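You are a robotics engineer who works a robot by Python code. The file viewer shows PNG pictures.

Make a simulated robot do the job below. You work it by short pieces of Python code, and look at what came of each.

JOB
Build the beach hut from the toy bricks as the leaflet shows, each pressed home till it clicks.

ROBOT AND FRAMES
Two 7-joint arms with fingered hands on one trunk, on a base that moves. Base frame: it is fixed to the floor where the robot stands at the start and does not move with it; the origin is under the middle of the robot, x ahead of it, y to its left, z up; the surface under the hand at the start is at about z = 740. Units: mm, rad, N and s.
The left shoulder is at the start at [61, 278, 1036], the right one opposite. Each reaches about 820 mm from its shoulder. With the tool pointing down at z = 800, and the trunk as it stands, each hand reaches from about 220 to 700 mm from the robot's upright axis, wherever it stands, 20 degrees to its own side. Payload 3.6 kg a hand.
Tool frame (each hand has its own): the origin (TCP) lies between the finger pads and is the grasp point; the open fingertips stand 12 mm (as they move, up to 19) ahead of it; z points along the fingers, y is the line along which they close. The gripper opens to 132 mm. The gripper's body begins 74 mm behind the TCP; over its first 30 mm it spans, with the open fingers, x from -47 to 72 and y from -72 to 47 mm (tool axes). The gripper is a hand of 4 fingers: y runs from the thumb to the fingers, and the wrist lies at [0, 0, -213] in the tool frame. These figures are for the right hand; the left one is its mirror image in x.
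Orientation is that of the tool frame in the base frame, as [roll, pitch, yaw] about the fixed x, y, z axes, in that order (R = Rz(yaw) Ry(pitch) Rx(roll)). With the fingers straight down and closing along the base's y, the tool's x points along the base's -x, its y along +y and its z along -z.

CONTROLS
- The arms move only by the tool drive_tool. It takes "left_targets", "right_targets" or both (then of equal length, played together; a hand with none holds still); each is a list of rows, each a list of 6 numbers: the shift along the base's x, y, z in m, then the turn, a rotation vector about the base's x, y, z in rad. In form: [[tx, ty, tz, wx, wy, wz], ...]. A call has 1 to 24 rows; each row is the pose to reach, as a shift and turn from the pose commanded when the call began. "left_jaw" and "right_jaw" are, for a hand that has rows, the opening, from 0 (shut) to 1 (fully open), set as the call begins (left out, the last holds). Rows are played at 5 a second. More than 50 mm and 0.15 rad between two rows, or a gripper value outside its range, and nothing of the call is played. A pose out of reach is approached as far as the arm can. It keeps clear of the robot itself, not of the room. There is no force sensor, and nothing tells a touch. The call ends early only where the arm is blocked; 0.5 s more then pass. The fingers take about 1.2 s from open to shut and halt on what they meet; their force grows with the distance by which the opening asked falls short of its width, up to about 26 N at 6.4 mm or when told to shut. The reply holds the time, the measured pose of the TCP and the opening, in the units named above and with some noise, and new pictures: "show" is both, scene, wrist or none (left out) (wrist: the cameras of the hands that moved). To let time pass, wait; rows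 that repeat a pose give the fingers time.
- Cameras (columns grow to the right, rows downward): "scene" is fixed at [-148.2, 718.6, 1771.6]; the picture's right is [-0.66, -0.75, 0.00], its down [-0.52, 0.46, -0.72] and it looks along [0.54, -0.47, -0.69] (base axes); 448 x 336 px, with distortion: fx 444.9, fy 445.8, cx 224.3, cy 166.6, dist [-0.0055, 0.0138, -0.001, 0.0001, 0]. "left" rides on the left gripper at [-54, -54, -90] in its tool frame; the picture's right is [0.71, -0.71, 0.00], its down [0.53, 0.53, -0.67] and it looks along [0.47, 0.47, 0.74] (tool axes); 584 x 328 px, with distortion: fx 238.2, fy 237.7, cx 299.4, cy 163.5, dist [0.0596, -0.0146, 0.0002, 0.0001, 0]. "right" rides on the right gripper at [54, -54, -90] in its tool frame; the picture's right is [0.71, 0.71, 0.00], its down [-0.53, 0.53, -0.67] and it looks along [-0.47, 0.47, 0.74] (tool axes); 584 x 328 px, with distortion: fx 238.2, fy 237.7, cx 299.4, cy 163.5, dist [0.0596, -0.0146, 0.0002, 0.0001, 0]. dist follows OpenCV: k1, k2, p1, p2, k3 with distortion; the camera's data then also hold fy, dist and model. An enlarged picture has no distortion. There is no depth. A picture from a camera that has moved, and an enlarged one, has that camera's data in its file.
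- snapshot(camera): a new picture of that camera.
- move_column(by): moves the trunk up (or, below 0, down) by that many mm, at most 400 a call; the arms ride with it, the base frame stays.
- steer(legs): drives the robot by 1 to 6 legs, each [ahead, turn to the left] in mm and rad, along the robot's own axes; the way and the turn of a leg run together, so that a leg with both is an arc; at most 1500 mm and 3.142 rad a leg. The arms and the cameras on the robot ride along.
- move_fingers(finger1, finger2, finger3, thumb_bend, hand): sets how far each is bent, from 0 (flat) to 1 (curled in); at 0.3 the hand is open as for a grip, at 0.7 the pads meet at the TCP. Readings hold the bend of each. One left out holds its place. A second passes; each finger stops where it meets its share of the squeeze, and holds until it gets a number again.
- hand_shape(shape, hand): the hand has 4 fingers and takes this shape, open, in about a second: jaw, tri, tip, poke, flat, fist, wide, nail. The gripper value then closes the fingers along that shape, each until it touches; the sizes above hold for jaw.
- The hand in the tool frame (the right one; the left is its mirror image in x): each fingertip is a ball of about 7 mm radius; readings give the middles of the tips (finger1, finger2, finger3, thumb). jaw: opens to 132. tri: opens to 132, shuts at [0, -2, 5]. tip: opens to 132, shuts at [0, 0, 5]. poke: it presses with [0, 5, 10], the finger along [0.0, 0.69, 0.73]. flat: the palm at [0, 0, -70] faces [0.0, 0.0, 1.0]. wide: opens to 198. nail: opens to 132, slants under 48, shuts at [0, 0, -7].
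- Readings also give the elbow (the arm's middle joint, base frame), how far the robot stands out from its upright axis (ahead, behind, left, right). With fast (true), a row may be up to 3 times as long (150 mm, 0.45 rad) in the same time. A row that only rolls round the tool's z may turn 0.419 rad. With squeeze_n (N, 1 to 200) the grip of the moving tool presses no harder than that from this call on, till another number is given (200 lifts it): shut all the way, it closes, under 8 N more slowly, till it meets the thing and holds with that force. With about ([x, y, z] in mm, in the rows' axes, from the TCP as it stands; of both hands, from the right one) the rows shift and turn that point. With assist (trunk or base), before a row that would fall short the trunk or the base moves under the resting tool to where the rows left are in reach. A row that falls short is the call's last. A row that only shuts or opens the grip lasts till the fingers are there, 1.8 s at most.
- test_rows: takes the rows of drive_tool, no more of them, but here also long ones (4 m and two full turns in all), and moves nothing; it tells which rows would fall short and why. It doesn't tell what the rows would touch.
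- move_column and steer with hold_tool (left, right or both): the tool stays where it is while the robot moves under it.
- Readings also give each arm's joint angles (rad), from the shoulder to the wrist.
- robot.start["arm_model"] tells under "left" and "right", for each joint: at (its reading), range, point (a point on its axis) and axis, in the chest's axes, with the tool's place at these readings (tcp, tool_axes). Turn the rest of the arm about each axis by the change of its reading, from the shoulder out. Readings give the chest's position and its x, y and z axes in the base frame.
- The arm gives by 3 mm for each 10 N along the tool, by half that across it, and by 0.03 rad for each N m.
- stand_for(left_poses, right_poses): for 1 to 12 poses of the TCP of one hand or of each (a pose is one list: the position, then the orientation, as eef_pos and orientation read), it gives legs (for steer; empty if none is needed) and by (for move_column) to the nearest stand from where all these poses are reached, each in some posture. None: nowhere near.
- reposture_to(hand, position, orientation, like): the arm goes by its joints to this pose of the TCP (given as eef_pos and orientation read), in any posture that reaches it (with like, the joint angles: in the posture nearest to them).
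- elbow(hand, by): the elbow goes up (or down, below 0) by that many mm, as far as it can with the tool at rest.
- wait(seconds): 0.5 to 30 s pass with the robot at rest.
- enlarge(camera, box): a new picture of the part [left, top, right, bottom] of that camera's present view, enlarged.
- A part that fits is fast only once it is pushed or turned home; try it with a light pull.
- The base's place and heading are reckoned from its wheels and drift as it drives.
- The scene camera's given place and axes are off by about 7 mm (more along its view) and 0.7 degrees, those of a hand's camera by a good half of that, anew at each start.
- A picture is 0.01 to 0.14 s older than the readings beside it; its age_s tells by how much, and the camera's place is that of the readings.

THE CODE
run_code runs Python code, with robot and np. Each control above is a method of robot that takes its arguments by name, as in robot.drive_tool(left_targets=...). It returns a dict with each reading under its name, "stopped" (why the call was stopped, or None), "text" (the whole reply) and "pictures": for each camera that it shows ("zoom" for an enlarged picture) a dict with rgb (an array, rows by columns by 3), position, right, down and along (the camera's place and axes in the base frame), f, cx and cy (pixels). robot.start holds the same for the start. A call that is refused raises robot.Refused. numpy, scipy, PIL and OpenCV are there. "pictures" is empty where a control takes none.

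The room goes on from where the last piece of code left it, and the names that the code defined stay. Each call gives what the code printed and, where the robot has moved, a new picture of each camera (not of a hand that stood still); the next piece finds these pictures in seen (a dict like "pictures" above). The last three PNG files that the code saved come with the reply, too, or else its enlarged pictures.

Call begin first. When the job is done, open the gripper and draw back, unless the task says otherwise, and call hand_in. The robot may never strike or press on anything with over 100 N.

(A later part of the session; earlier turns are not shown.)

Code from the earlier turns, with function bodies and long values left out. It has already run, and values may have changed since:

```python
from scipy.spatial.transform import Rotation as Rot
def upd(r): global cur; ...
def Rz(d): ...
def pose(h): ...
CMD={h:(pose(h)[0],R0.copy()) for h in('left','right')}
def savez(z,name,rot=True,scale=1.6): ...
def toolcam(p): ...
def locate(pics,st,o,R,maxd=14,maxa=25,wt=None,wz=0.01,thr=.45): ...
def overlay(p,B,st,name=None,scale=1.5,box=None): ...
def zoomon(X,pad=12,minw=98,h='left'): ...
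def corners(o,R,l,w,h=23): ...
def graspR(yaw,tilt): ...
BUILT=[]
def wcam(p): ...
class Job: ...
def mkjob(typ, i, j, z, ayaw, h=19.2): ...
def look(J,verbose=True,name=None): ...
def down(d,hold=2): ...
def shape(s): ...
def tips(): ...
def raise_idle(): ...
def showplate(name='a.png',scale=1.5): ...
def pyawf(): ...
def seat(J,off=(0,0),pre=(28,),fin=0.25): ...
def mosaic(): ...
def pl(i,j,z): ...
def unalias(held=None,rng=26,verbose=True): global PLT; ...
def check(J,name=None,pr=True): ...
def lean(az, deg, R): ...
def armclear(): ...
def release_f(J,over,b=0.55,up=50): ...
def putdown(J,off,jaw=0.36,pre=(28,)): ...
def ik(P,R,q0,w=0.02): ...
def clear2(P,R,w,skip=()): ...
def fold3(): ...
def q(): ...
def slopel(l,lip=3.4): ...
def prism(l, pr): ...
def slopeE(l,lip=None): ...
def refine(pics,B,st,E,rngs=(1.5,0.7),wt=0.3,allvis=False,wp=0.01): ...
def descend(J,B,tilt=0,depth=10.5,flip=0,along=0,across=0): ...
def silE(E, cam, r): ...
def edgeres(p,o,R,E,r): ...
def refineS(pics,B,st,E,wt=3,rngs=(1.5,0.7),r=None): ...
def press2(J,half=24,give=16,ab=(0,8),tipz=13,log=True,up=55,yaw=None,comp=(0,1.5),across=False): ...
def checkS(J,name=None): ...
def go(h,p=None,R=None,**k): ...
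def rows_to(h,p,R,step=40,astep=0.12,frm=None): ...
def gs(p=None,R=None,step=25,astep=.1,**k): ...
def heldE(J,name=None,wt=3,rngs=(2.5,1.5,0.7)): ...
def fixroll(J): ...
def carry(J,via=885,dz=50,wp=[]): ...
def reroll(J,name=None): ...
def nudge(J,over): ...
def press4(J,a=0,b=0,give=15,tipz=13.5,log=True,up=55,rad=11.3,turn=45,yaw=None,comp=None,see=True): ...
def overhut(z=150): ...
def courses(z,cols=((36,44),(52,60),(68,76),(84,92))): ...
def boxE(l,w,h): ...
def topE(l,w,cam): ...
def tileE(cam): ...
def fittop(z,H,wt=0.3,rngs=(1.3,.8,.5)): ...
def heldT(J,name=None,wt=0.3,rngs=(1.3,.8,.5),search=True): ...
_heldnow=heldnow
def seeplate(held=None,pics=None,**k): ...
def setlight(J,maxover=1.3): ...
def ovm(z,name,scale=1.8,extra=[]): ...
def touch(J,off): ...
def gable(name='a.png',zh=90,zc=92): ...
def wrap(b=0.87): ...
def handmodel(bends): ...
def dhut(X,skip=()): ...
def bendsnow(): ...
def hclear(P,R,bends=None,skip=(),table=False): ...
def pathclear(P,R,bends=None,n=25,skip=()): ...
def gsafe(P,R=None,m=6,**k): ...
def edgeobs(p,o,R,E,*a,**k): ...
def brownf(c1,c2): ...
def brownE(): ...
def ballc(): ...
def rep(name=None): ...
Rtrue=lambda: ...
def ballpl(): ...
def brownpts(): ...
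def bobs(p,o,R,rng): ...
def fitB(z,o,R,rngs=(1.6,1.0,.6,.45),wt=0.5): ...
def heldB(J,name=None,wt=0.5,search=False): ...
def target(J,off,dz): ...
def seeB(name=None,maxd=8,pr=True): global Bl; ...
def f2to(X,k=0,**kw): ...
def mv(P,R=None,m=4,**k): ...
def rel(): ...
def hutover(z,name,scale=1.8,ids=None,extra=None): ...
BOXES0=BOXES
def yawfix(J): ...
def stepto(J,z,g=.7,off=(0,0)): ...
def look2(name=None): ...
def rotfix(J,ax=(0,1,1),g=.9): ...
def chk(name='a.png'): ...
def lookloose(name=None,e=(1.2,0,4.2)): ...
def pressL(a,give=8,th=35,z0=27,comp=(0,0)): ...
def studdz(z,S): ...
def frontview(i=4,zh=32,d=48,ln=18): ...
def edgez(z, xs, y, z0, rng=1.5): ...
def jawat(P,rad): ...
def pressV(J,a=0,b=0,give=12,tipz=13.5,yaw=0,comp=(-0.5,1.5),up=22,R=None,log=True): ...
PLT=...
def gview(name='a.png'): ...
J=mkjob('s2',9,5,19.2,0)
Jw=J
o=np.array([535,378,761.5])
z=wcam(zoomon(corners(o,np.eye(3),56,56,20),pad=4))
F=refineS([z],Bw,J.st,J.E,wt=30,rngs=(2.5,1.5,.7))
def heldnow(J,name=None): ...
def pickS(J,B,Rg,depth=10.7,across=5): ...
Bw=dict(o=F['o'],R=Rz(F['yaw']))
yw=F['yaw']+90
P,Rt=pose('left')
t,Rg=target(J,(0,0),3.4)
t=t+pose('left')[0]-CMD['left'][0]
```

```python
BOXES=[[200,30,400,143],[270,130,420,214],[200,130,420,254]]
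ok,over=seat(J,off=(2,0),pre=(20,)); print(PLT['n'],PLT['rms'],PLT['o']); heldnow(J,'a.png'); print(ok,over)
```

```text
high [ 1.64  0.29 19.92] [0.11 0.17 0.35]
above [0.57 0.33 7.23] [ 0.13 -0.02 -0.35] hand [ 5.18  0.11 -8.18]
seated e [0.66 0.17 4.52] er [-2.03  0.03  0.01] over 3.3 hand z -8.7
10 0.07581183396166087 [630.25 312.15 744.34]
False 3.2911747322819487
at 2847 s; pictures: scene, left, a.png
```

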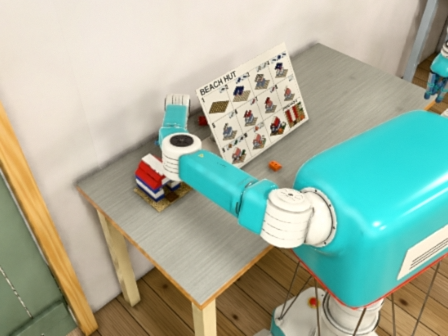

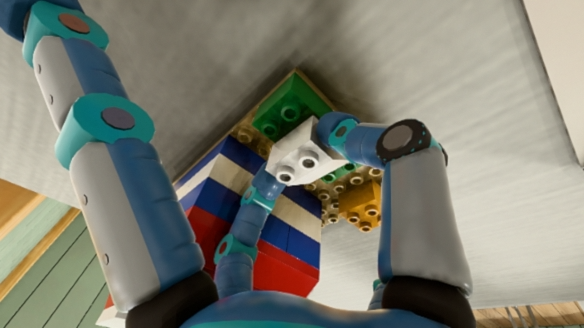

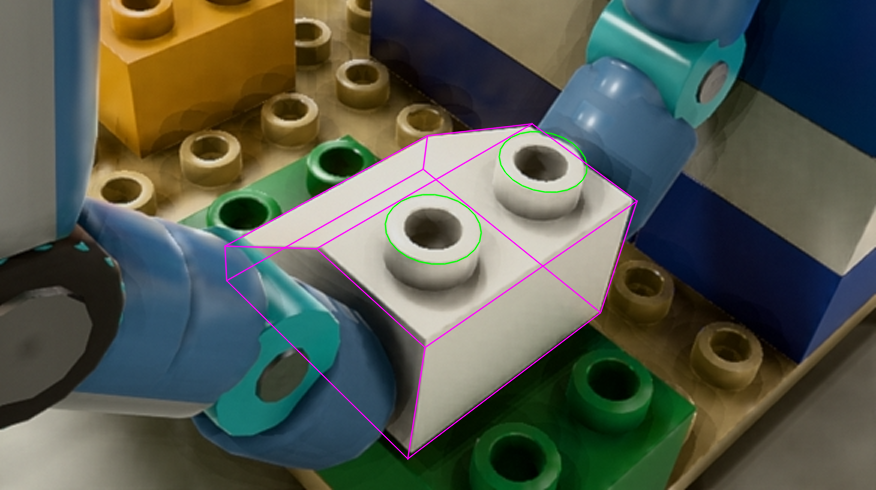

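```python
for d in ([-.8,0,0],[-.7,-.3,0],[-.5,0,-.5]):
    z0=J.e[2]; go('left',CMD['left'][0]+PLT['R']@d,hold=2,verbose=False); look(J); over+=J.e[2]-z0-d[2]
    if J.e[2]<4.0: break
heldnow(J,'a.png'); print(over)
```

```text
e [0.69 0.18 4.51] er [-1.99 -0.05  0.08] | hand [ 4.66  0.54 -8.71] 49 0.04 | plate [630.2  312.13 744.24] 10 0.08 | give [-0.04 -1.44  2.69]
e [0.61 0.14 4.37] er [-2.15 -0.02  0.05] | hand [ 4.71  0.48 -8.74] 49 0.04 | plate [630.13 312.13 744.3 ] 10 0.08 | give [ 0.4  -1.92  2.59]
e [0.62 0.16 4.36] er [-2.08 -0.03  0.07] | hand [ 4.73  0.45 -8.75] 49 0.04 | plate [630.16 312.08 744.13] 10 0.08 | give [ 0.43 -2.42  3.09]
3.6270021049419867
at 2849 s; pictures: scene, a.png
```

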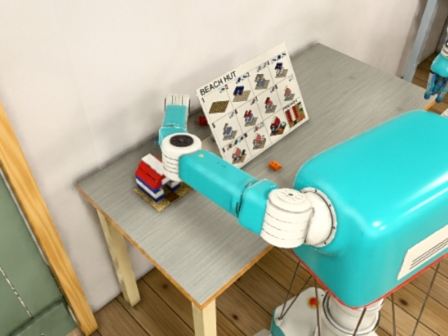

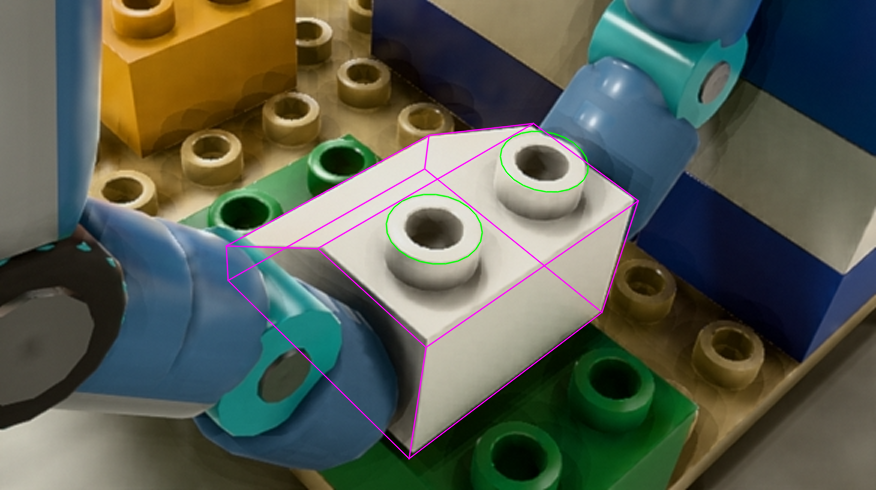

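```python
go('left',CMD['left'][0]+PLT['R']@[1.8,.3,0]+[0,0,2.8],hold=2,verbose=False); look(J)
upd(robot.move_fingers(hand='left',finger2=0.59,thumb_bend=0.555)); tips(); look(J)
go('left',CMD['left'][0]+PLT['R']@[2,0,0]+[0,0,8],step=4,hold=1,verbose=False); go('left',CMD['left'][0]+PLT['R']@[1,0,0]+[0,0,22],step=8,hold=2,verbose=False)
BOXES=BOXES0
def chkS(J,name=None,dz=3.5,mos=True):
    ms=mosaic(); held=(PLT['o']+PLT['R']@(J.ol+[0,0,dz]),PLT['R']@J.Rl,J.l,J.w,J.top); seeplate(held=held,pics=ms); seeplate(held=held,pics=ms)
    o=PLT['o']+PLT['R']@(J.ol+[0,0,dz]); R=PLT['R']@J.Rl; z=wcam(zoomon(corners(o,R,J.l,J.w,J.top),pad=6))
    F=refineS([z],dict(o=o,R=R),J.st,J.E,wt=.3,rngs=(2,1.2,.7)); F=refineS([z],F,J.st,J.E,wt=.3,rngs=(.7,.5))
    e=PLT['R'].T@(F['o']-F['R'][:,2]*J.top-PLT['o'])-(J.ol-[0,0,J.top]); er=np.degrees(Rot.from_matrix(PLT['R'].T@F['R']@J.Rl.T).as_rotvec())
    print('e',e,'er',er,F['ne'],'%.2f'%F['rms'],'plate',PLT['o'],PLT['n'],'%.2f'%PLT['rms'],'cam',PLT['R'].T@(z['position']-o))
    if name: overlay(z,dict(o=o,R=R),J.st,name,scale=1.6,box=slopel(32,6))
chkS(J,'a.png')
bn=[0,.57,0,.55]; mv(CMD['left'][0]+[0,10,45],step=12); mv(pl(9.3,5,130)-[60,0,0],graspR(pyawf(),0),m=2); mv(pl(9,-2,130),m=2)
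go('left',jaw=0.6,hold=1,verbose=False); shape('jaw'); go('left',jaw=0.6,hold=1,verbose=False)
R=lean(pyawf(),12,graspR(pyawf()-135,0)); gsafe(pl(9,-3,125),graspR(pyawf()-70,-5)); gsafe(pl(10,0,88)-[20,0,0],R,hold=3); chkS(J,'b.png')
```

```text
e [0.51 0.12 4.27] er [-2.09  0.14 -0.02] | hand [ 4.85  0.56 -8.21] 49 0.03 | plate [630.11 312.29 744.11] 11 0.08 | give [ 0.02 -0.54  0.68]
w 91.7 [0.0, 0.57, 0.0, 0.54] [[-101.2, 0.4, -14.0], [-0.4, 27.7, 6.5], [101.6, 0.1, -14.3], [-1.0, -30.3, 4.4]]
e [0.45 0.08 4.2 ] er [-1.92  0.31 -0.06] | hand [ 4.06  5.33 -8.74] 62 0.06 | plate [628.38 315.45 743.7 ] 15 0.06 | give [-0.18 -0.74 -1.22]
e [0.36 0.06 4.42] er [-1.74  0.18 -0.14] 60 0.06 plate [629.11 312.5  744.19] 16 0.05 cam [ 69.36  60.64 104.48]
((9.9, 'f2'), (33.4, 'palm'))
((32.0, 'f2'), (31.5, 'cam'))
((35.1, 'f2'), (40.3, 'cam'))
e [-0.1   1.29  2.69] er [-0.11 -0.35  0.38] 51 0.03 plate [629.4  312.41 745.2 ] 35 0.11 cam [  -1.68 -213.43  111.37]
at 2871 s; pictures: scene, left, a.png, b.png
```

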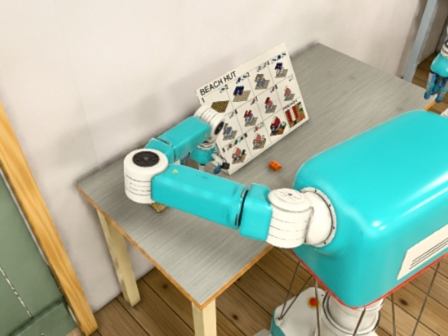

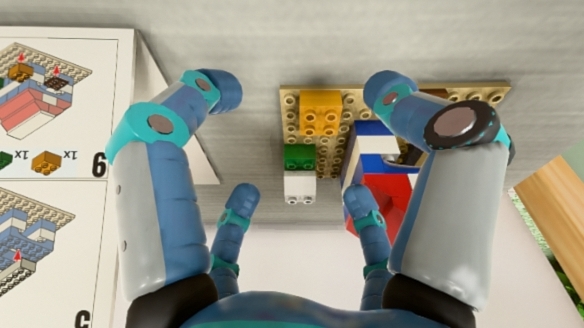

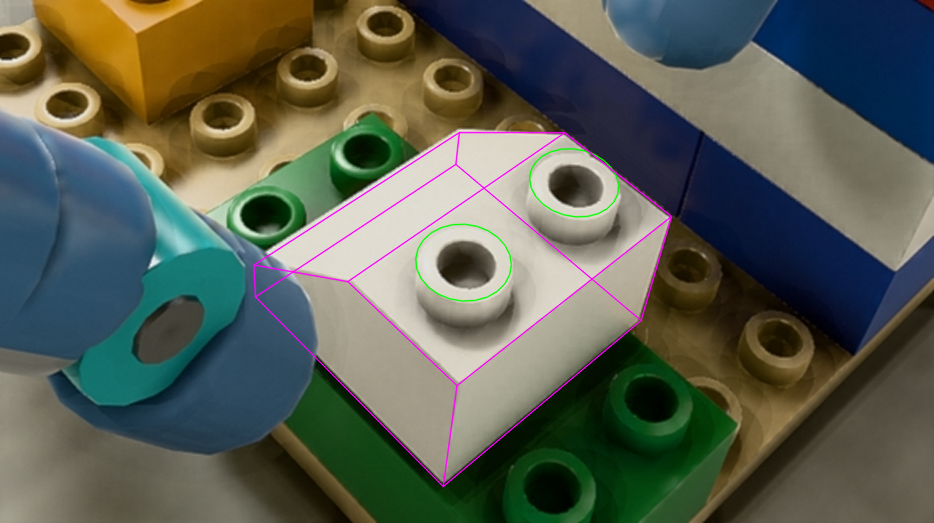

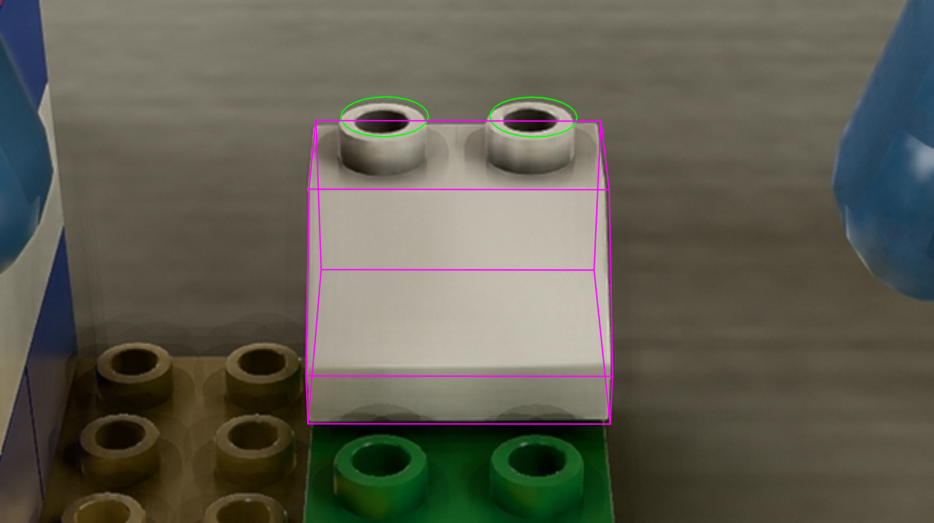

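```python
gsafe(pl(9,-3,125),graspR(pyawf()-70,-5)); gsafe(pl(9,-1,125),graspR(pyawf(),0)); jawat(None,6.5); tips()
print(gsafe(pl(9.7,5,115),m=3))
pressV(J,b=-3,give=12,tipz=10.7,yaw=0,up=25)
gsafe(pl(9.7,5,115),m=3); gsafe(pl(9,-1,125),m=3); go('left',jaw=0.6,hold=1,verbose=False)
def frontS():
    R=lean(pyawf(),12,graspR(pyawf()-135,0)); gsafe(pl(9,-3,125),graspR(pyawf()-70,-5)); gsafe(pl(10,0,88)-[20,0,0],R,hold=3)
frontS(); chkS(J,'a.png',dz=0)
z=wcam(zoomon(np.array([pl(8.5,4,10),pl(11.5,4,10),pl(8.5,7,45),pl(11.5,7,45)]),pad=2)); savez(z,'b.png',scale=2)
print(studdz(z,[(152,104,42.9),(168,104,42.9)]),studdz(z,[(152,72,23.7),(168,72,23.7)]))
```

```text
w 0.3 [0.7, 0.71, 0.7, 0.7] [[-5.8, 0.2, 6.1], [-0.3, 3.1, 6.2], [6.1, -0.4, 4.9], [0.6, -4.7, 5.6]]
((47.9, 'f2'), (31.2, 'cam'))
clear at the bottom ((13.4, 'f2'), (55.9, 'palm'))
press (0, -3) [(7.1, -0.1), (5.8, 1.1), (3.6, 1.4), (3.2, 3.5), (2.2, 5.0), (1.1, 6.4), (0.9, 8.7), (0.7, 11.0), (1.9, 13.2)] drift [ 0.18 -1.07]
e [-0.13  0.32  0.21] er [-1.19  0.22  0.16] 42 0.07 plate [629.71 311.27 743.67] 33 0.09 cam [  -2.39 -214.54  114.92]
[0.47 0.44] [0.09 0.09]
at 2911 s; pictures: scene, a.png, b.png
```

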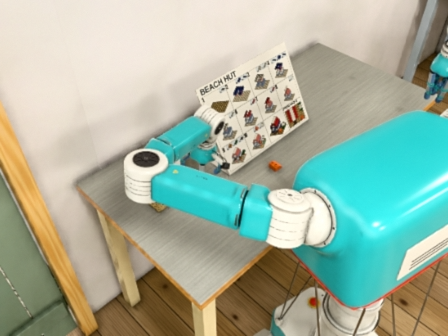

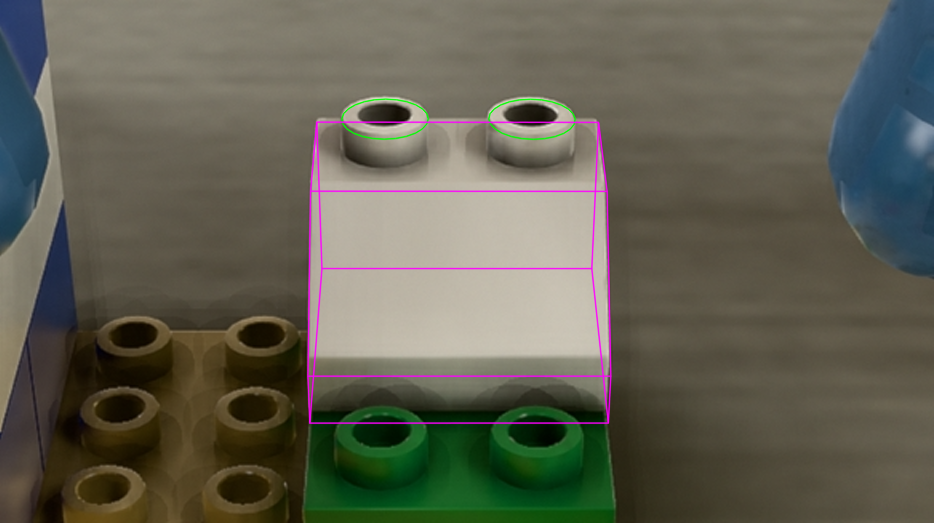

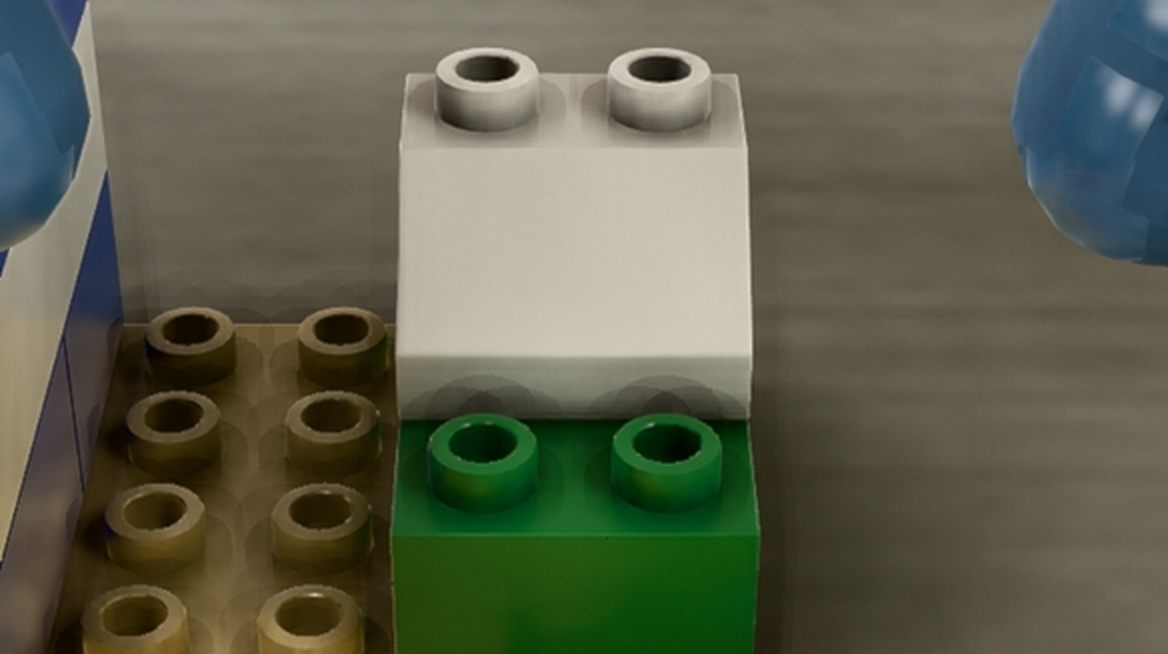

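```python
def lipgap(z,xs,y,z0,ref):
    a=edgez(z,xs,y,z0+.6,rng=1.8); b=edgez(z,*ref); return round(a[0]+.6-b[0],2),a,b
def toPress(rad=6.5):
    gsafe(pl(9,-3,125),graspR(pyawf()-70,-5)); gsafe(pl(9,-1,125),graspR(pyawf(),0)); jawat(None,rad); tips()
def whiteview():
    gsafe(pl(9.7,5,115),graspR(pyawf(),0),m=3); gsafe(pl(9,-1,125),m=3); go('left',jaw=0.6,hold=1,verbose=False); frontS(); seeplate(pics=mosaic())
    z=wcam(zoomon(np.array([pl(8.5,4,10),pl(11.5,4,10),pl(8.5,7,45),pl(11.5,7,45)]),pad=2)); savez(z,'b.png',scale=2); wmeas(z)
def wmeas(z):
    print('studs',studdz(z,[(152,104,42.9),(168,104,42.9)]),studdz(z,[(152,72,23.7),(168,72,23.7)]),'lip',lipgap(z,np.arange(158.5,161.6,.5),80.1,19.25,(np.arange(150,170,1.),64.15,19.15)),'back top',edgez(z,np.arange(158.5,161.6,.5),111.7,38.3),PLT['o'])
wmeas(z)
toPress(); gsafe(pl(9.7,5,115),m=3); pressV(J,b=-6.3,give=15,tipz=9.6,yaw=0,up=25,comp=(0.3,1.5)); whiteview()
```

```text
studs [0.47 0.44] [0.09 0.09] lip (1.03, (0.94, 188.0), (0.51, 137.0)) back top (0.62, 312.0) [629.71 311.27 743.67]
w 0.0 [0.7, 0.71, 0.7, 0.7] [[-7.4, -0.2, 4.8], [-0.2, 4.7, 4.4], [5.8, -0.4, 5.6], [0.5, -1.9, 4.5]]
clear at the bottom ((12.7, 'f2'), (55.1, 'palm'))
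press (0, -6.3) [(6.6, 0.5), (3.7, 0.1), (2.2, 1.1), (-0.3, 1.1), (-0.6, 3.3), (-0.7, 5.7), (-1.0, 7.9), (-1.1, 10.3), (-1.5, 12.4), (-1.2, 15.2)] drift [-0.75  0.36]
studs [ 0. -0.] [0.08 0.05] lip (0.13, (0.3, 100.0), (0.77, 89.0)) back top (0.47, 278.0) [629.36 312.06 744.53]
at 2952 s; pictures: scene, b.png
```

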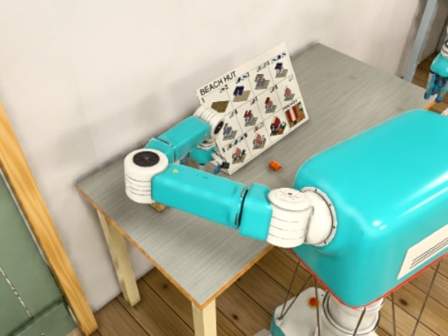

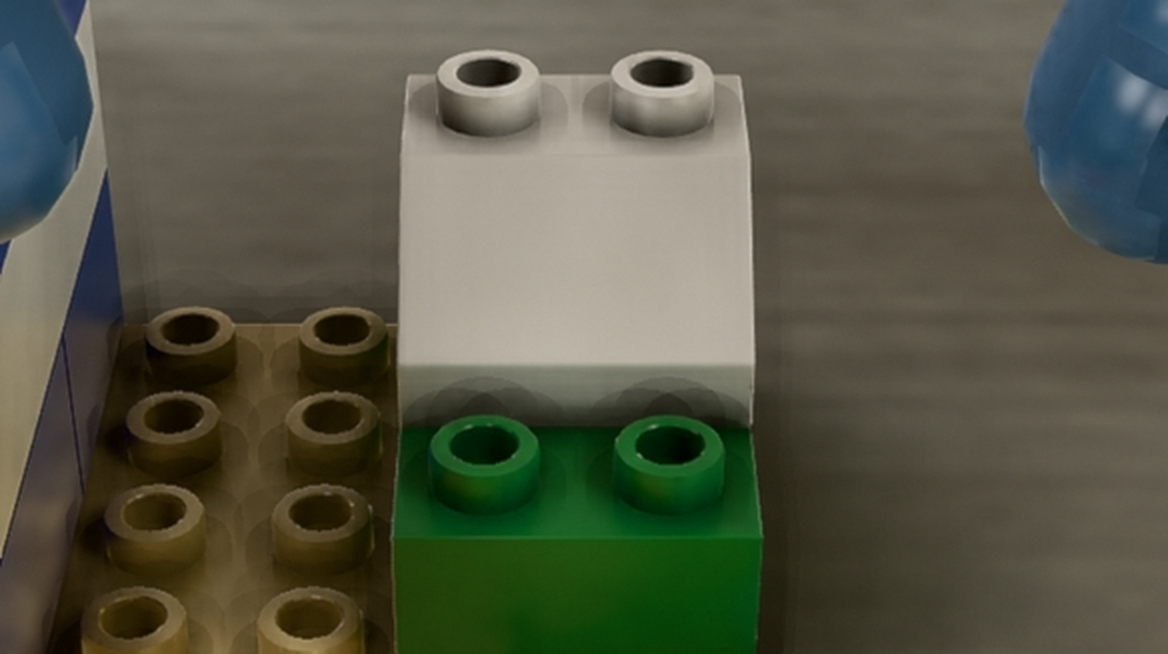

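```python
BUILT.append(Jw.rec)
J=mkjob('s2',8,0,19.2,90); Jo=J; J.E=slopeE(32,6); print(J.rec)
gsafe(CMD['left'][0]+[-90,0,20],graspR(-100,0)); gsafe([490,-60,850],graspR(-90,0)); shape('tip'); go('left',jaw=0.38,hold=1,squeeze_n=200,verbose=False); raise_idle()
print(gsafe([533,-93,800],hold=3)); q()
o=np.array([533,-93,761.5]); z=wcam(zoomon(corners(o,np.eye(3),56,56,20),pad=4)); Bo=locate([z],J.st,o,Rz(0),14,25,wz=0.1); print(Bo)
F=refineS([z],Bo,J.st,J.E,wt=30,rngs=(2.5,1.5,.7)); print(F['o'],F['yaw'],F['rms'],F['by']); overlay(z,F,J.st,'a.png',scale=1.4,box=slopel(32,6))
t=robot.test_rows(left_targets=rows_to('left',[533,-93,752],graspR(-90,0),step=10))['text']; print(t[:250].split('\n')[0])
```

```text
{'i': 8, 'j': 0, 'ni': 2, 'nj': 2, 'z': 19.2, 'h': 19.2, 'studs': [(8, 0), (8, 1)], 'typ': 's2'}
((179.0, 'f3'), (61.7, 'f2'))
q [1.534, 0.304, -1.384, 1.386, -1.646, 1.438, -1.609] [494.1, 190.6, 1057.0]
{'o': array([535.74, -95.41, 760.92]), 'R': array([[ 1.  ,  0.01,  0.  ],
       [-0.01,  1.  ,  0.  ],
       [-0.  , -0.  ,  1.  ]]), 'rms': np.float64(0.006276922146760528), 'n': 2, 'yaw': np.float64(-0.6006357779558538)}
[535.95 -95.21 761.23] -0.5659094133961265 0.030769323372799896 {0: (8, -0.01), 1: (14, 0.02), 2: (6, -0.05), 3: (9, 0.21), 4: (2, -0.15), 5: (14, 0.0), 6: (14, 0.0)}
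every row is in reach
at 2964 s; pictures: scene, left, a.png
```

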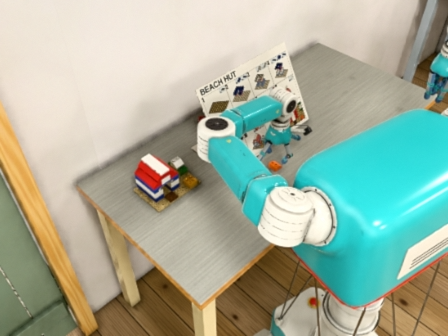

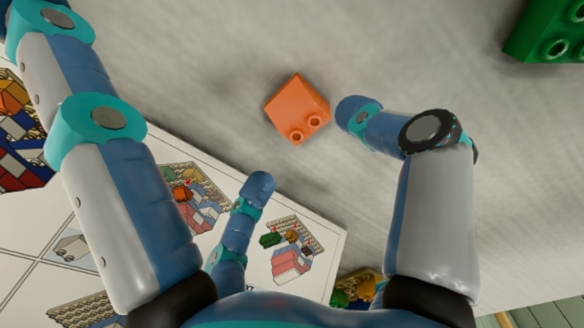

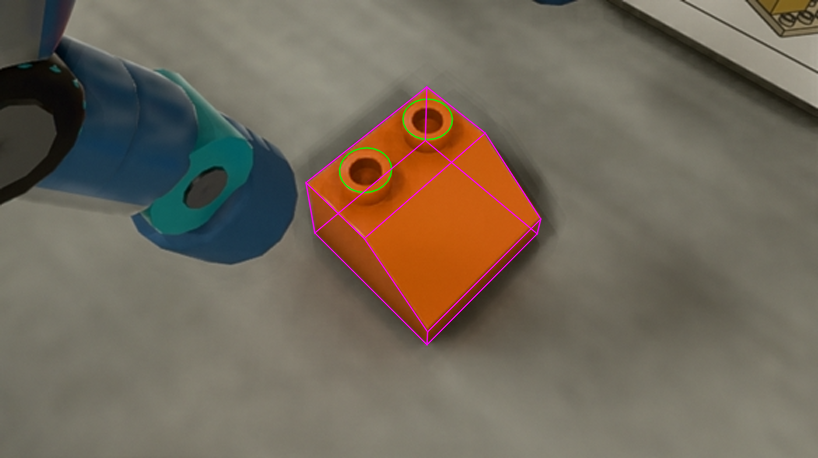

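```python
Bo=dict(o=F['o'],R=Rz(F['yaw']))
pickS(J,Bo,graspR(F['yaw']-90,0),depth=11.5,across=4.5)
bn=[0.03,.62,0.03,.62]
mv(CMD['left'][0]+[-10,0,65],step=12); t,Rg=target(J,(0,0),30)
mv([530,t[1],t[2]+5],Rg,step=16); rep()
t,Rg=target(J,(0,-3),26); mv(t,Rg,step=12,hold=2); q(); tips()
heldnow(J); P,Rt=pose('left'); unalias(held=(P+Rt@J.H['o'],Rt@J.H['R'],J.l,J.w,J.top)); look(J,name='a.png'); showplate('b.png')
t,Rg=target(J,(0,0),3.4); t=t+pose('left')[0]-CMD['left'][0]; print([hclear(t,Rg,[0.03,b,0.03,b]) for b in(.62,.55)])
```

```text
off [-1.06  0.52 -5.03] 64
off [-0.77 -0.73 -0.1 ] 64
w 83.3 [0.07, 0.63, 0.07, 0.61] [[-94.3, 0.4, -8.8], [0.2, 19.1, 4.5], [95.2, 0.2, -10.0], [0.4, -20.6, 5.3]]
piece-ball [-0.89 -5.59 12.99] rot [ 0.2  -1.48 -0.55] ob [534.8  -94.7  763.39] 52 52 {0: (3, -0.07), 1: (14, -0.01), 2: (6, -0.0), 3: (9, 0.22), 4: (2, -0.06), 5: (14, 0.01), 6: (8, 0.04)}
w 84.4 [0.05, 0.63, 0.05, 0.61] [[-95.8, -0.3, -9.4], [0.2, 19.1, 4.5], [95.8, 0.4, -9.5], [0.4, -20.6, 5.3]]
piece-ball [-1.   -5.66 13.01] rot [ 0.28 -1.76 -0.79] ob [533.79 -95.57 767.71] 53 53 {0: (3, -0.07), 1: (14, -0.01), 2: (6, -0.01), 3: (9, 0.2), 4: (2, -0.1), 5: (14, 0.01), 6: (8, 0.03)}
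((172.6, 'f3'), (49.3, 'f2'))
((83.7, 'f2'), (77.1, 'f2'))
piece-ball [ 0.07 -5.51 12.96] rot [-0.    0.09  4.73] ob [529.33 170.24 822.27] 57 57 {0: (3, -0.05), 1: (14, -0.01), 2: (6, -0.01), 3: (9, 0.16), 4: (2, -0.1), 5: (14, 0.02), 6: (9, 0.04)}
((7.6, 'f3'), (17.5, 'f1'))
q [1.361, 0.941, -1.339, 1.482, -1.559, 1.408, -2.103] [480.0, 395.2, 1070.0]
w 84.4 [0.05, 0.63, 0.05, 0.61] [[-95.8, -0.3, -9.4], [0.2, 19.1, 4.5], [95.8, 0.4, -9.5], [0.4, -20.6, 5.3]]
e [ 0.85 -2.51 27.08] er [-0.42 -0.14  0.06] | hand [-5.69 -0.87 -8.23] 53 0.03 | plate [629.35 312.09 743.72] 16 0.07 | give [-0.26 -0.26 -1.15]
[((2.0, 'f2'), (25.3, 'f1')), ((5.4, 'f3'), (25.3, 'f1'))]
at 2983 s; pictures: scene, left, a.png, b.png
```

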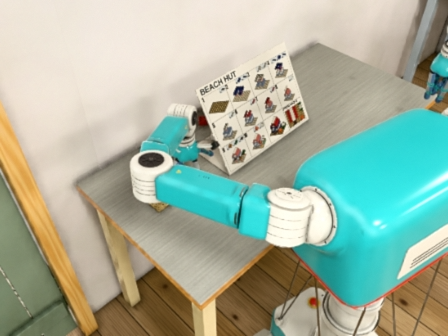

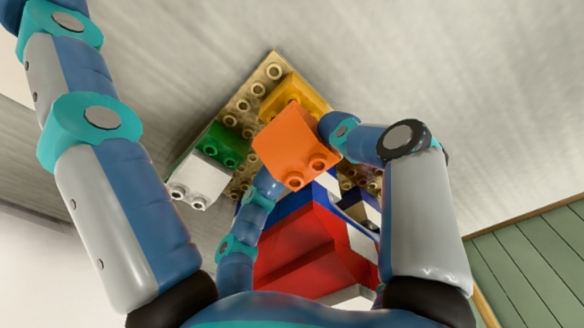

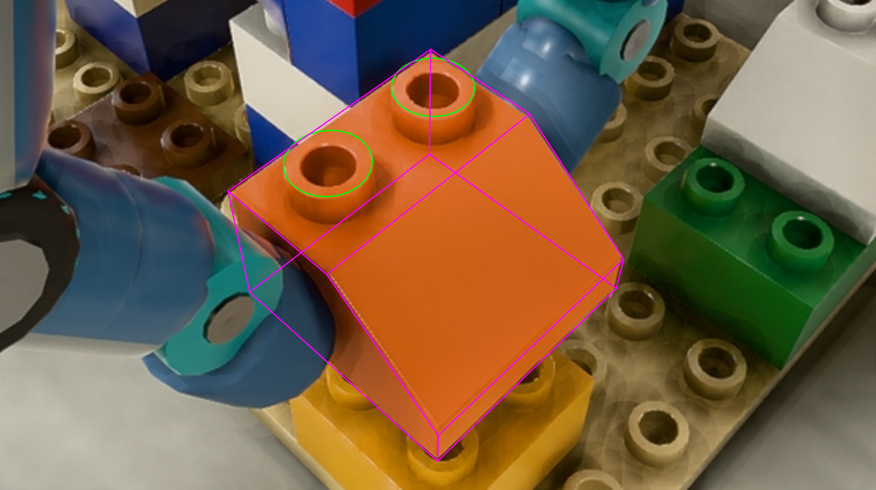

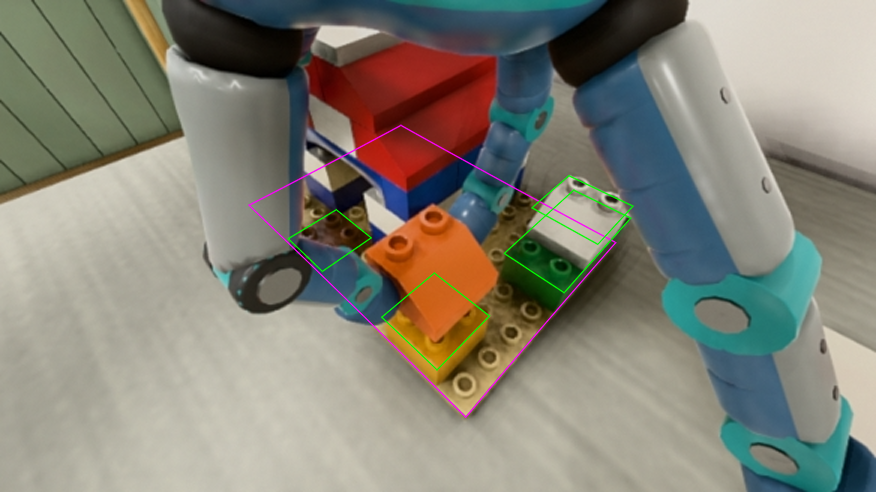

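```python
BOXES=[[200,30,400,143],[140,100,320,201],[270,130,420,214]]
ok,over=seat(J,off=(0,0),pre=(18,)); print(PLT['n'],PLT['rms'],PLT['o']); heldnow(J,'a.png'); print(ok,over)
```

```text
above [-0.33  0.07  7.35] [-0.16  0.12 -0.01] hand [-5.67 -0.84 -8.21]
seated e [ 0.36 -0.55  4.59] er [ 0.65 -0.55 -0.04] over 3.2 hand z -8.8
14 0.0575947882562688 [627.81 311.91 745.01]
False 3.24449436739301
at 2988 s; pictures: scene, left, a.png
```

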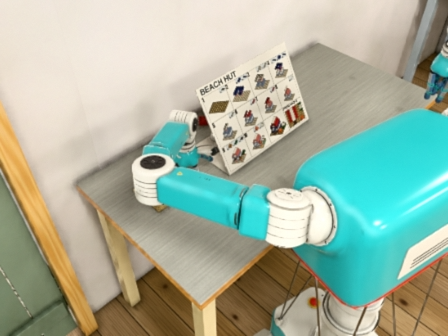

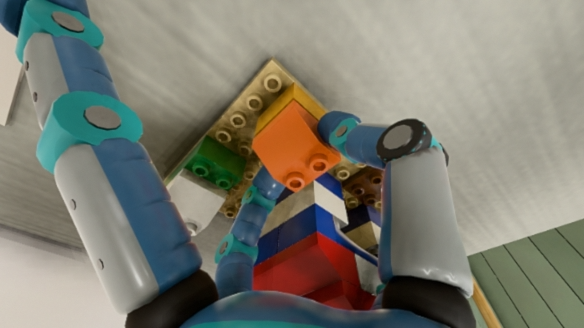

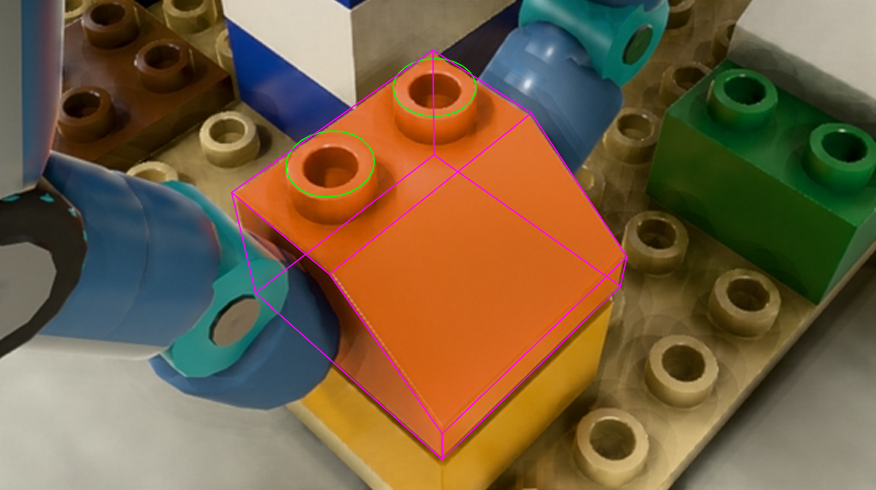

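```python
down(-max(0,over-1.0),hold=1); upd(robot.move_fingers(hand='left',finger2=0.56,thumb_bend=0.56)); tips()
go('left',CMD['left'][0]+[0,0,30],step=8,hold=2,verbose=False); BOXES=BOXES0; chkS(J,'a.png')
bn=[0.03,.56,0.03,.56]; mv(CMD['left'][0]+[-80,0,25],step=15); shape('jaw'); go('left',jaw=0.6,hold=1,squeeze_n=200,verbose=False)
def frontO(name='b.png'):
    R=lean(pyawf(),22,graspR(pyawf()-135,0)); gsafe(pl(9,0,75)-[80,0,0],graspR(pyawf()-100,-3)); gsafe(pl(9,0,70)-[70,0,0],R); gsafe(pl(9,0,48)-[52,0,0],R,hold=3); seeplate(pics=mosaic()); q()
    z=wcam(zoomon(np.array([pl(7.6,0,10),pl(10.4,0,10),pl(7.6,2,46),pl(10.4,2,46)]),pad=2)); savez(z,name,scale=2)
    print('studs',studdz(z,[(136,8,42.9),(136,24,42.9)]),studdz(z,[(168,8,4.5),(120,8,4.5),(168,24,4.5)]),PLT['o']); return z
z=frontO()
```

```text
w 89.0 [0.0, 0.56, 0.0, 0.56] [[-97.7, -0.2, -12.0], [-0.4, 30.0, 5.2], [98.4, 0.1, -11.6], [-0.4, -30.0, 5.6]]
e [-0.27  0.85  3.74] er [-0.03 -3.47  0.48] 38 0.03 plate [629.12 311.71 743.63] 24 0.07 cam [ 51.25 -53.21 111.53]
((5.3, 'f3'), (17.4, 'f1'))
q [1.326, 1.086, -1.477, 2.114, -2.145, 1.3, -2.265] [456.6, 436.4, 1075.5]
studs [ nan 0.67] [ nan  nan 0.06] [630.65 311.74 744.59]
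at 3001 s; pictures: scene, left, a.png, b.png
```

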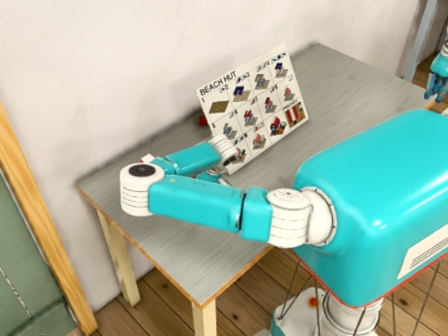

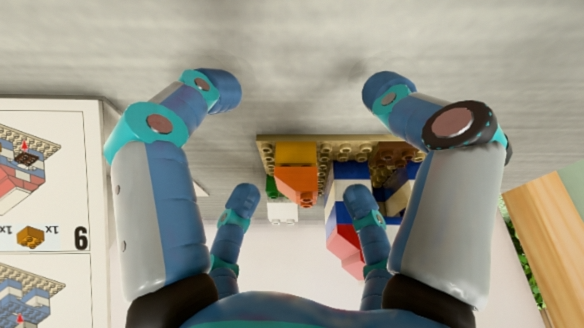

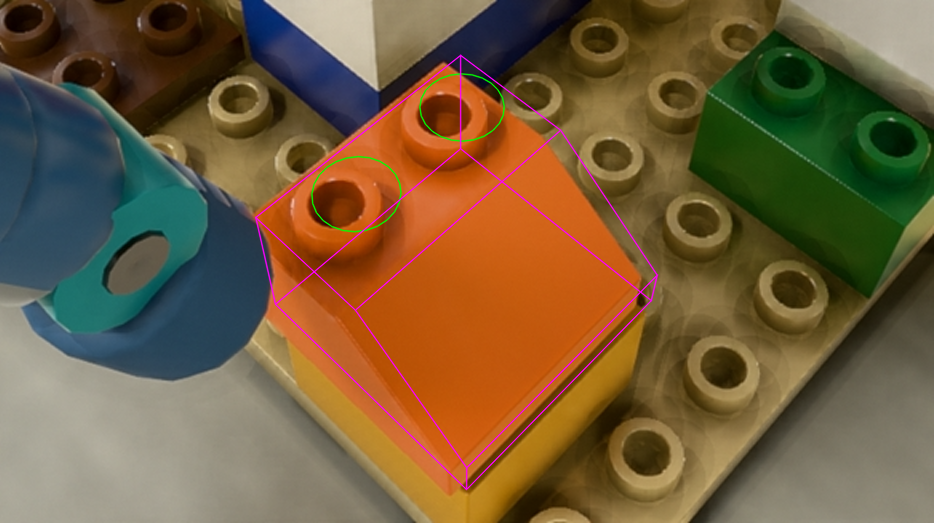

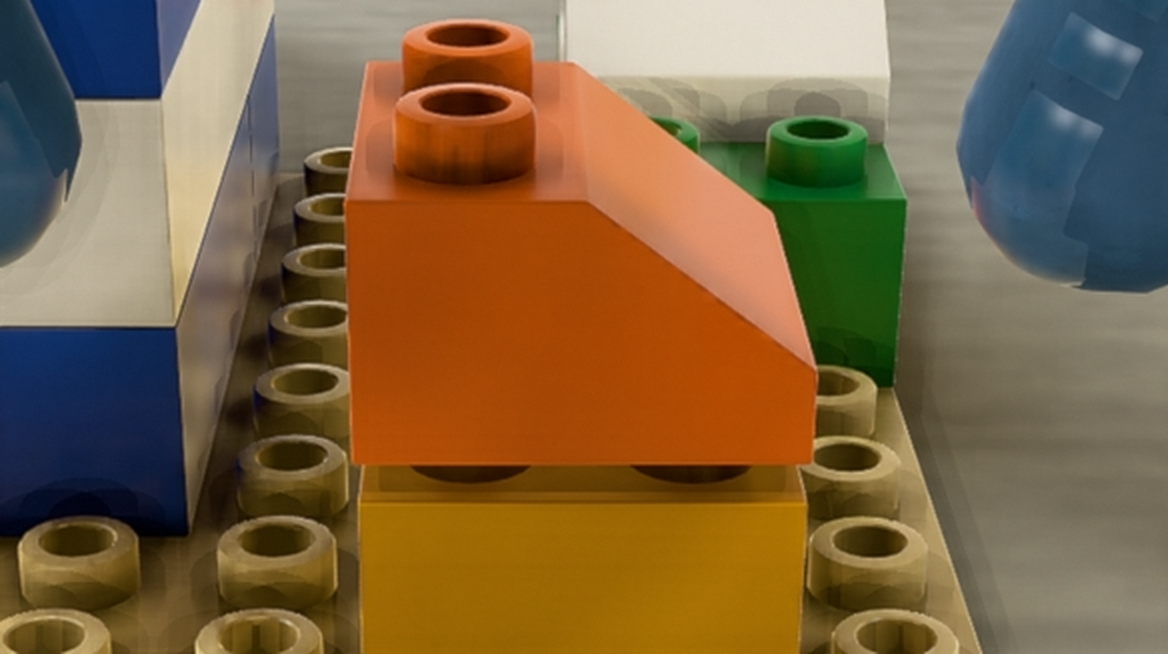

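```python
gsafe(pl(9,0,80)-[75,0,0]); gsafe(pl(9,0,85)-[85,0,0],graspR(pyawf()-90,0)); shape('tip'); go('left',jaw=0.4,hold=1,verbose=False); raise_idle(); tips()
BOXES=[[200,30,400,143],[140,100,320,201],[270,130,420,214]]
Rg=graspR(pyawf()-90,0); gsafe(PLT['o']+PLT['R']@[142,15,70],Rg,m=3,hold=2)
def lookS(e,name=None):
    seeplate(held=(PLT['o']+PLT['R']@(J.ol+e),PLT['R']@J.Rl,J.l,J.w,J.top)); P,Rt=pose('left'); J.H=dict(o=Rt.T@(PLT['o']+PLT['R']@(J.ol+e)-P),R=Rt.T@PLT['R']@J.Rl); look(J,name=name); print('   tips',*ballpl())
lookS([0,-2,4.5]); 
BN=[None]; f2to([142,-17,45],k=1); lookS(J.e); f2to([142,-15,34],k=1); lookS(J.e,'a.png')
```

```text
w 92.1 [0.0, 0.54, 0.0, 0.54] [[-100.3, -0.1, -13.0], [-0.4, 33.1, 5.2], [98.5, 0.1, -12.1], [0.7, -33.1, 5.0]]
e [-0.28 -2.3   4.48] er [ 0.56 -0.01  0.31] | hand [-1.53 -2.64 22.04] 58 0.02 | plate [629.21 312.36 744.63] 23 0.09 | give [-0.45  0.34 -0.79]
   tips [142.9   49.22  64.22] [141.21 -16.97  64.42]
e [-0.27 -2.4   4.57] er [ 0.51 -0.13  0.2 ] | hand [-0.64 -2.77  3.09] 65 0.02 | plate [629.78 311.3  744.27] 19 0.08 | give [ 0.36 -0.79 -0.68]
   tips [143.79  49.26  45.39] [142.05 -16.93  45.54]
e [-0.31 -2.38  4.63] er [ 0.49 -0.06  0.22] | hand [-0.85 -4.24 -9.26] 65 0.02 | plate [629.76 312.9  744.71] 13 0.06 | give [ 0.16  1.01 -0.93]
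   tips [143.59  50.76  33.06] [141.85 -15.43  33.28]
at 3014 s; pictures: scene, left, a.png
```

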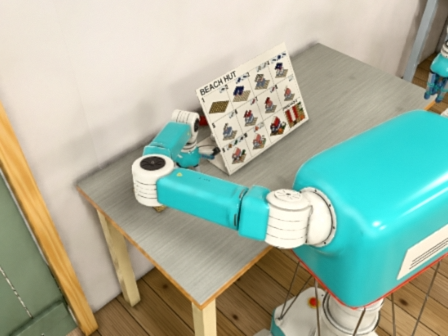

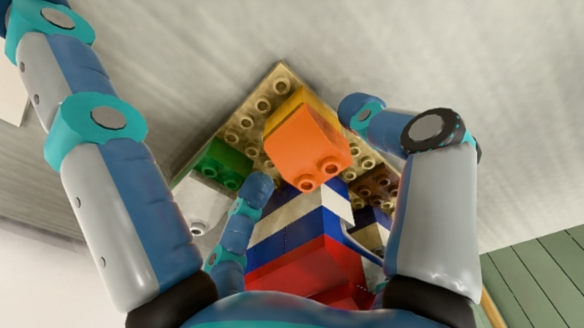

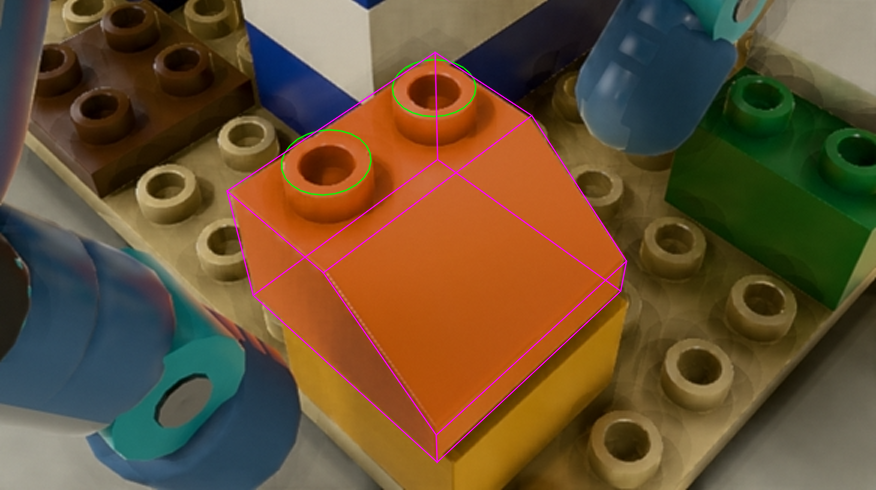

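```python
f2to([141.8,-11.5,32],k=1); lookS(J.e)
for i in range(10):
    go('left',CMD['left'][0]+PLT['R']@[0,0.7,0],hold=2,verbose=False); lookS(J.e)
    if J.e[2]<4.05 or J.e[1]>-0.25: break
heldnow(J,'a.png');
```

```text
Traceback (most recent call last):
  File "code255", line 1, in <module>
    f2to([141.8,-11.5,32],k=1); lookS(J.e)
    ~~~~^^^^^^^^^^^^^^^^^^^^^^
  File "code200", line 3, in f2to
    d=PLT['R']@(np.array(X,float)-ballpl()[k]); c=pathclear(CMD['left'][0]+d,CMD['left'][1],bends=BN[0],n=6); assert c[0][0]>2.5 and c[1][0]>5,c
                                                                                                                     ^^^^^^^^^^^^^^^^^^^^^^^^^
AssertionError: ((1.6, 'f3'), (19.5, 'f1'))
at 3014 s; pictures: none, as the robot has not moved
```

```python
f2to([141.8,-23.5,33],k=1); upd(robot.move_fingers(hand='left',thumb_bend=0.595)); tips(); lookS(J.e)
if J.e[1]<-1.5:
    f2to([141.8,max(-11.5,ballpl()[1][1]),32],k=1); lookS(J.e)
    for i in range(10):
        if J.e[2]<4.05 or J.e[1]>-0.25: break
        assert hclear(*pose('left'))[0][0]>1.5
        go('left',CMD['left'][0]+PLT['R']@[0,0.7,0],hold=2,verbose=False); lookS(J.e)
heldnow(J,'a.png');
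```

```text
w 89.9 [0.0, 0.54, 0.0, 0.58] [[-100.3, -0.1, -13.0], [-0.4, 33.1, 5.2], [98.5, 0.1, -12.1], [0.5, -24.8, 4.6]]
e [-0.27 -2.4   4.65] er [ 0.55 -0.19  0.22] | hand [-0.85  3.55 -9.76] 63 0.03 | plate [627.53 311.89 744.37] 15 0.05 | give [-1.98  0.05 -1.27]
   tips [143.28  42.93  32.59] [142.26 -14.96  33.17]
e [-0.29 -2.4   4.6 ] er [ 0.62 -0.08  0.26] | hand [ -1.75   0.18 -10.5 ] 62 0.03 | plate [629.71 310.76 745.77] 15 0.04 | give [ 0.1  -0.66  0.51]
   tips [142.4   46.28  31.81] [141.37 -11.62  32.38]
e [-0.3  -2.33  4.57] er [0.84 0.01 0.12] | hand [ -1.72  -0.42 -10.41] 58 0.04 | plate [629.59 312.48 744.26] 15 0.04 | give [-0.2   0.98 -0.89]
   tips [142.45  46.85  31.88] [141.44 -11.05  32.45]
e [-0.3  -2.37  4.72] er [ 0.76 -0.05  0.11] | hand [ -1.54  -1.03 -11.23] 60 0.05 | plate [628.9  311.83 744.3 ] 13 0.05 | give [-0.9   0.13 -1.69]
   tips [142.64  47.45  31.18] [141.6  -10.45  31.78]
e [-0.31 -2.35  4.66] er [ 0.77 -0.08  0.11] | hand [ -1.48  -0.92 -11.29] 62 0.04 | plate [628.8  311.77 744.39] 13 0.04 | give [-1.8  -0.02 -1.69]
   tips [142.68  47.36  31.06] [141.64 -10.54  31.67]
e [-0.33 -2.32  4.63] er [0.88 0.08 0.11] | hand [ -2.12  -2.22 -11.02] 62 0.04 | plate [629.36 312.09 744.09] 14 0.07 | give [-0.8   0.93 -1.69]
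   tips [142.06  48.64  31.3 ] [141.06  -9.25  31.91]
e [-0.31 -1.61  4.59] er [0.98 0.09 0.39] | hand [ -1.93  -2.4  -10.84] 58 0.05 | plate [629.43 311.42 744.3 ] 13 0.07 | give [-0.59  0.08 -1.29]
   tips [142.26  49.49  31.44] [141.27  -8.41  32.05]
e [-0.46 -1.15  4.62] er [1.81 1.72 0.02] | hand [ -2.32  -2.83 -10.59] 52 0.07 | plate [629.93 312.05 744.31] 12 0.05 | give [-0.09  0.53 -1.19]
   tips [142.45  50.04  31.7 ] [141.4   -7.86  32.3 ]
e [-0.07  0.21  4.31] er [ 0.56 -0.22 -0.1 ] | hand [ -1.7   -1.5  -10.11] 60 0.04 | plate [630.57 311.1  744.4 ] 12 0.05 | give [ 0.41 -0.62 -0.89]
   tips [142.64  50.59  31.89] [141.6   -7.31  32.49]
at 3022 s; pictures: scene, a.png
```

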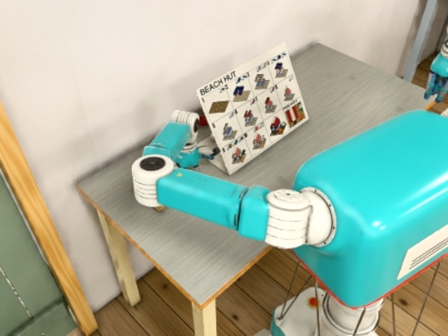

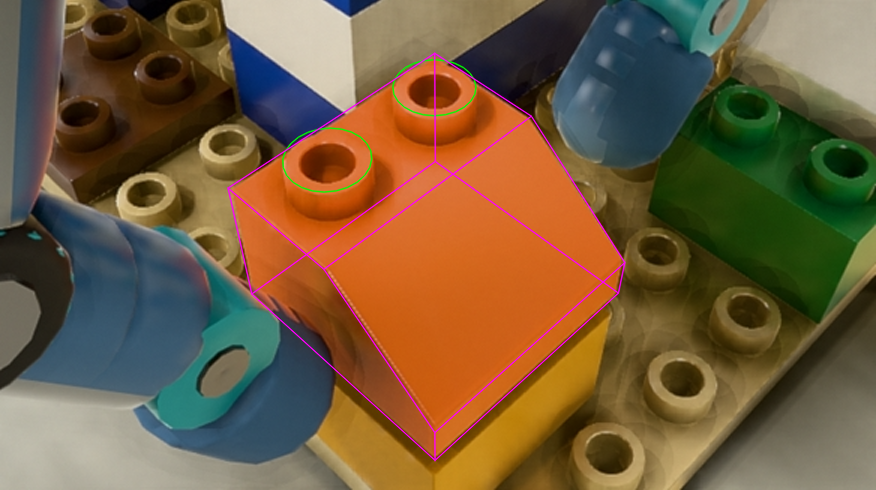

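```python
go('left',CMD['left'][0]+PLT['R']@[0,-4,0],hold=2,verbose=False); lookS(J.e); go('left',CMD['left'][0]+[0,0,35],step=8,hold=2,verbose=False); lookS(J.e)
assert np.abs(J.e[:2]).max()<0.6
BOXES=BOXES0; bn=[0,.54,0,.58]; mv(CMD['left'][0]+[-75,0,25],step=15,m=2); jawat(None,6.5); tips()
pressV(J,b=-5.5,give=15,tipz=10,yaw=-90,up=25,comp=(-0.5,2.0))
gsafe(CMD['left'][0]+[-70,0,10],m=3); go('left',jaw=0.6,hold=1,verbose=False); z=frontO()
```

```text
e [-0.02  0.15  4.33] er [ 0.46 -0.38 -0.03] | hand [-2.11  2.61 -9.84] 63 0.03 | plate [628.53 312.24 745.1 ] 15 0.05 | give [-1.8   0.97  0.21]
   tips [142.19  46.47  32.2 ] [141.16 -11.43  32.77]
e [-0.07  0.19  4.29] er [ 0.63 -0.08 -0.02] | hand [-1.34  2.03 25.39] 54 0.02 | plate [630.87 311.18 745.  ] 21 0.09 | give [ 1.   -0.83  0.41]
   tips [142.98  47.01  67.36] [142.   -10.89  67.99]
((10.0, 'f3'), (11.0, 'f1'))
w 0.0 [0.7, 0.7, 0.7, 0.7] [[-5.1, 0.2, 5.8], [0.1, 6.2, 6.4], [5.0, 0.3, 6.5], [0.1, -4.9, 4.7]]
clear at the bottom ((8.5, 'f3'), (67.8, 'palm'))
slipped?
press (0, -5.5) [(6.3, 1.0), (5.2, 2.4), (4.8, 4.5), (3.0, 5.2), (2.2, 6.9), (1.8, 9.0), (1.5, 11.2), (-0.3, 11.9), (-12.4, 2.3)] drift [-0.03  1.55]
q [1.311, 1.086, -1.464, 2.115, -2.15, 1.307, -2.272] [454.8, 436.2, 1073.5]
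studs [nan nan] [nan nan nan] [635.94 317.59 743.41]
at 3054 s; pictures: scene, left, b.png
```

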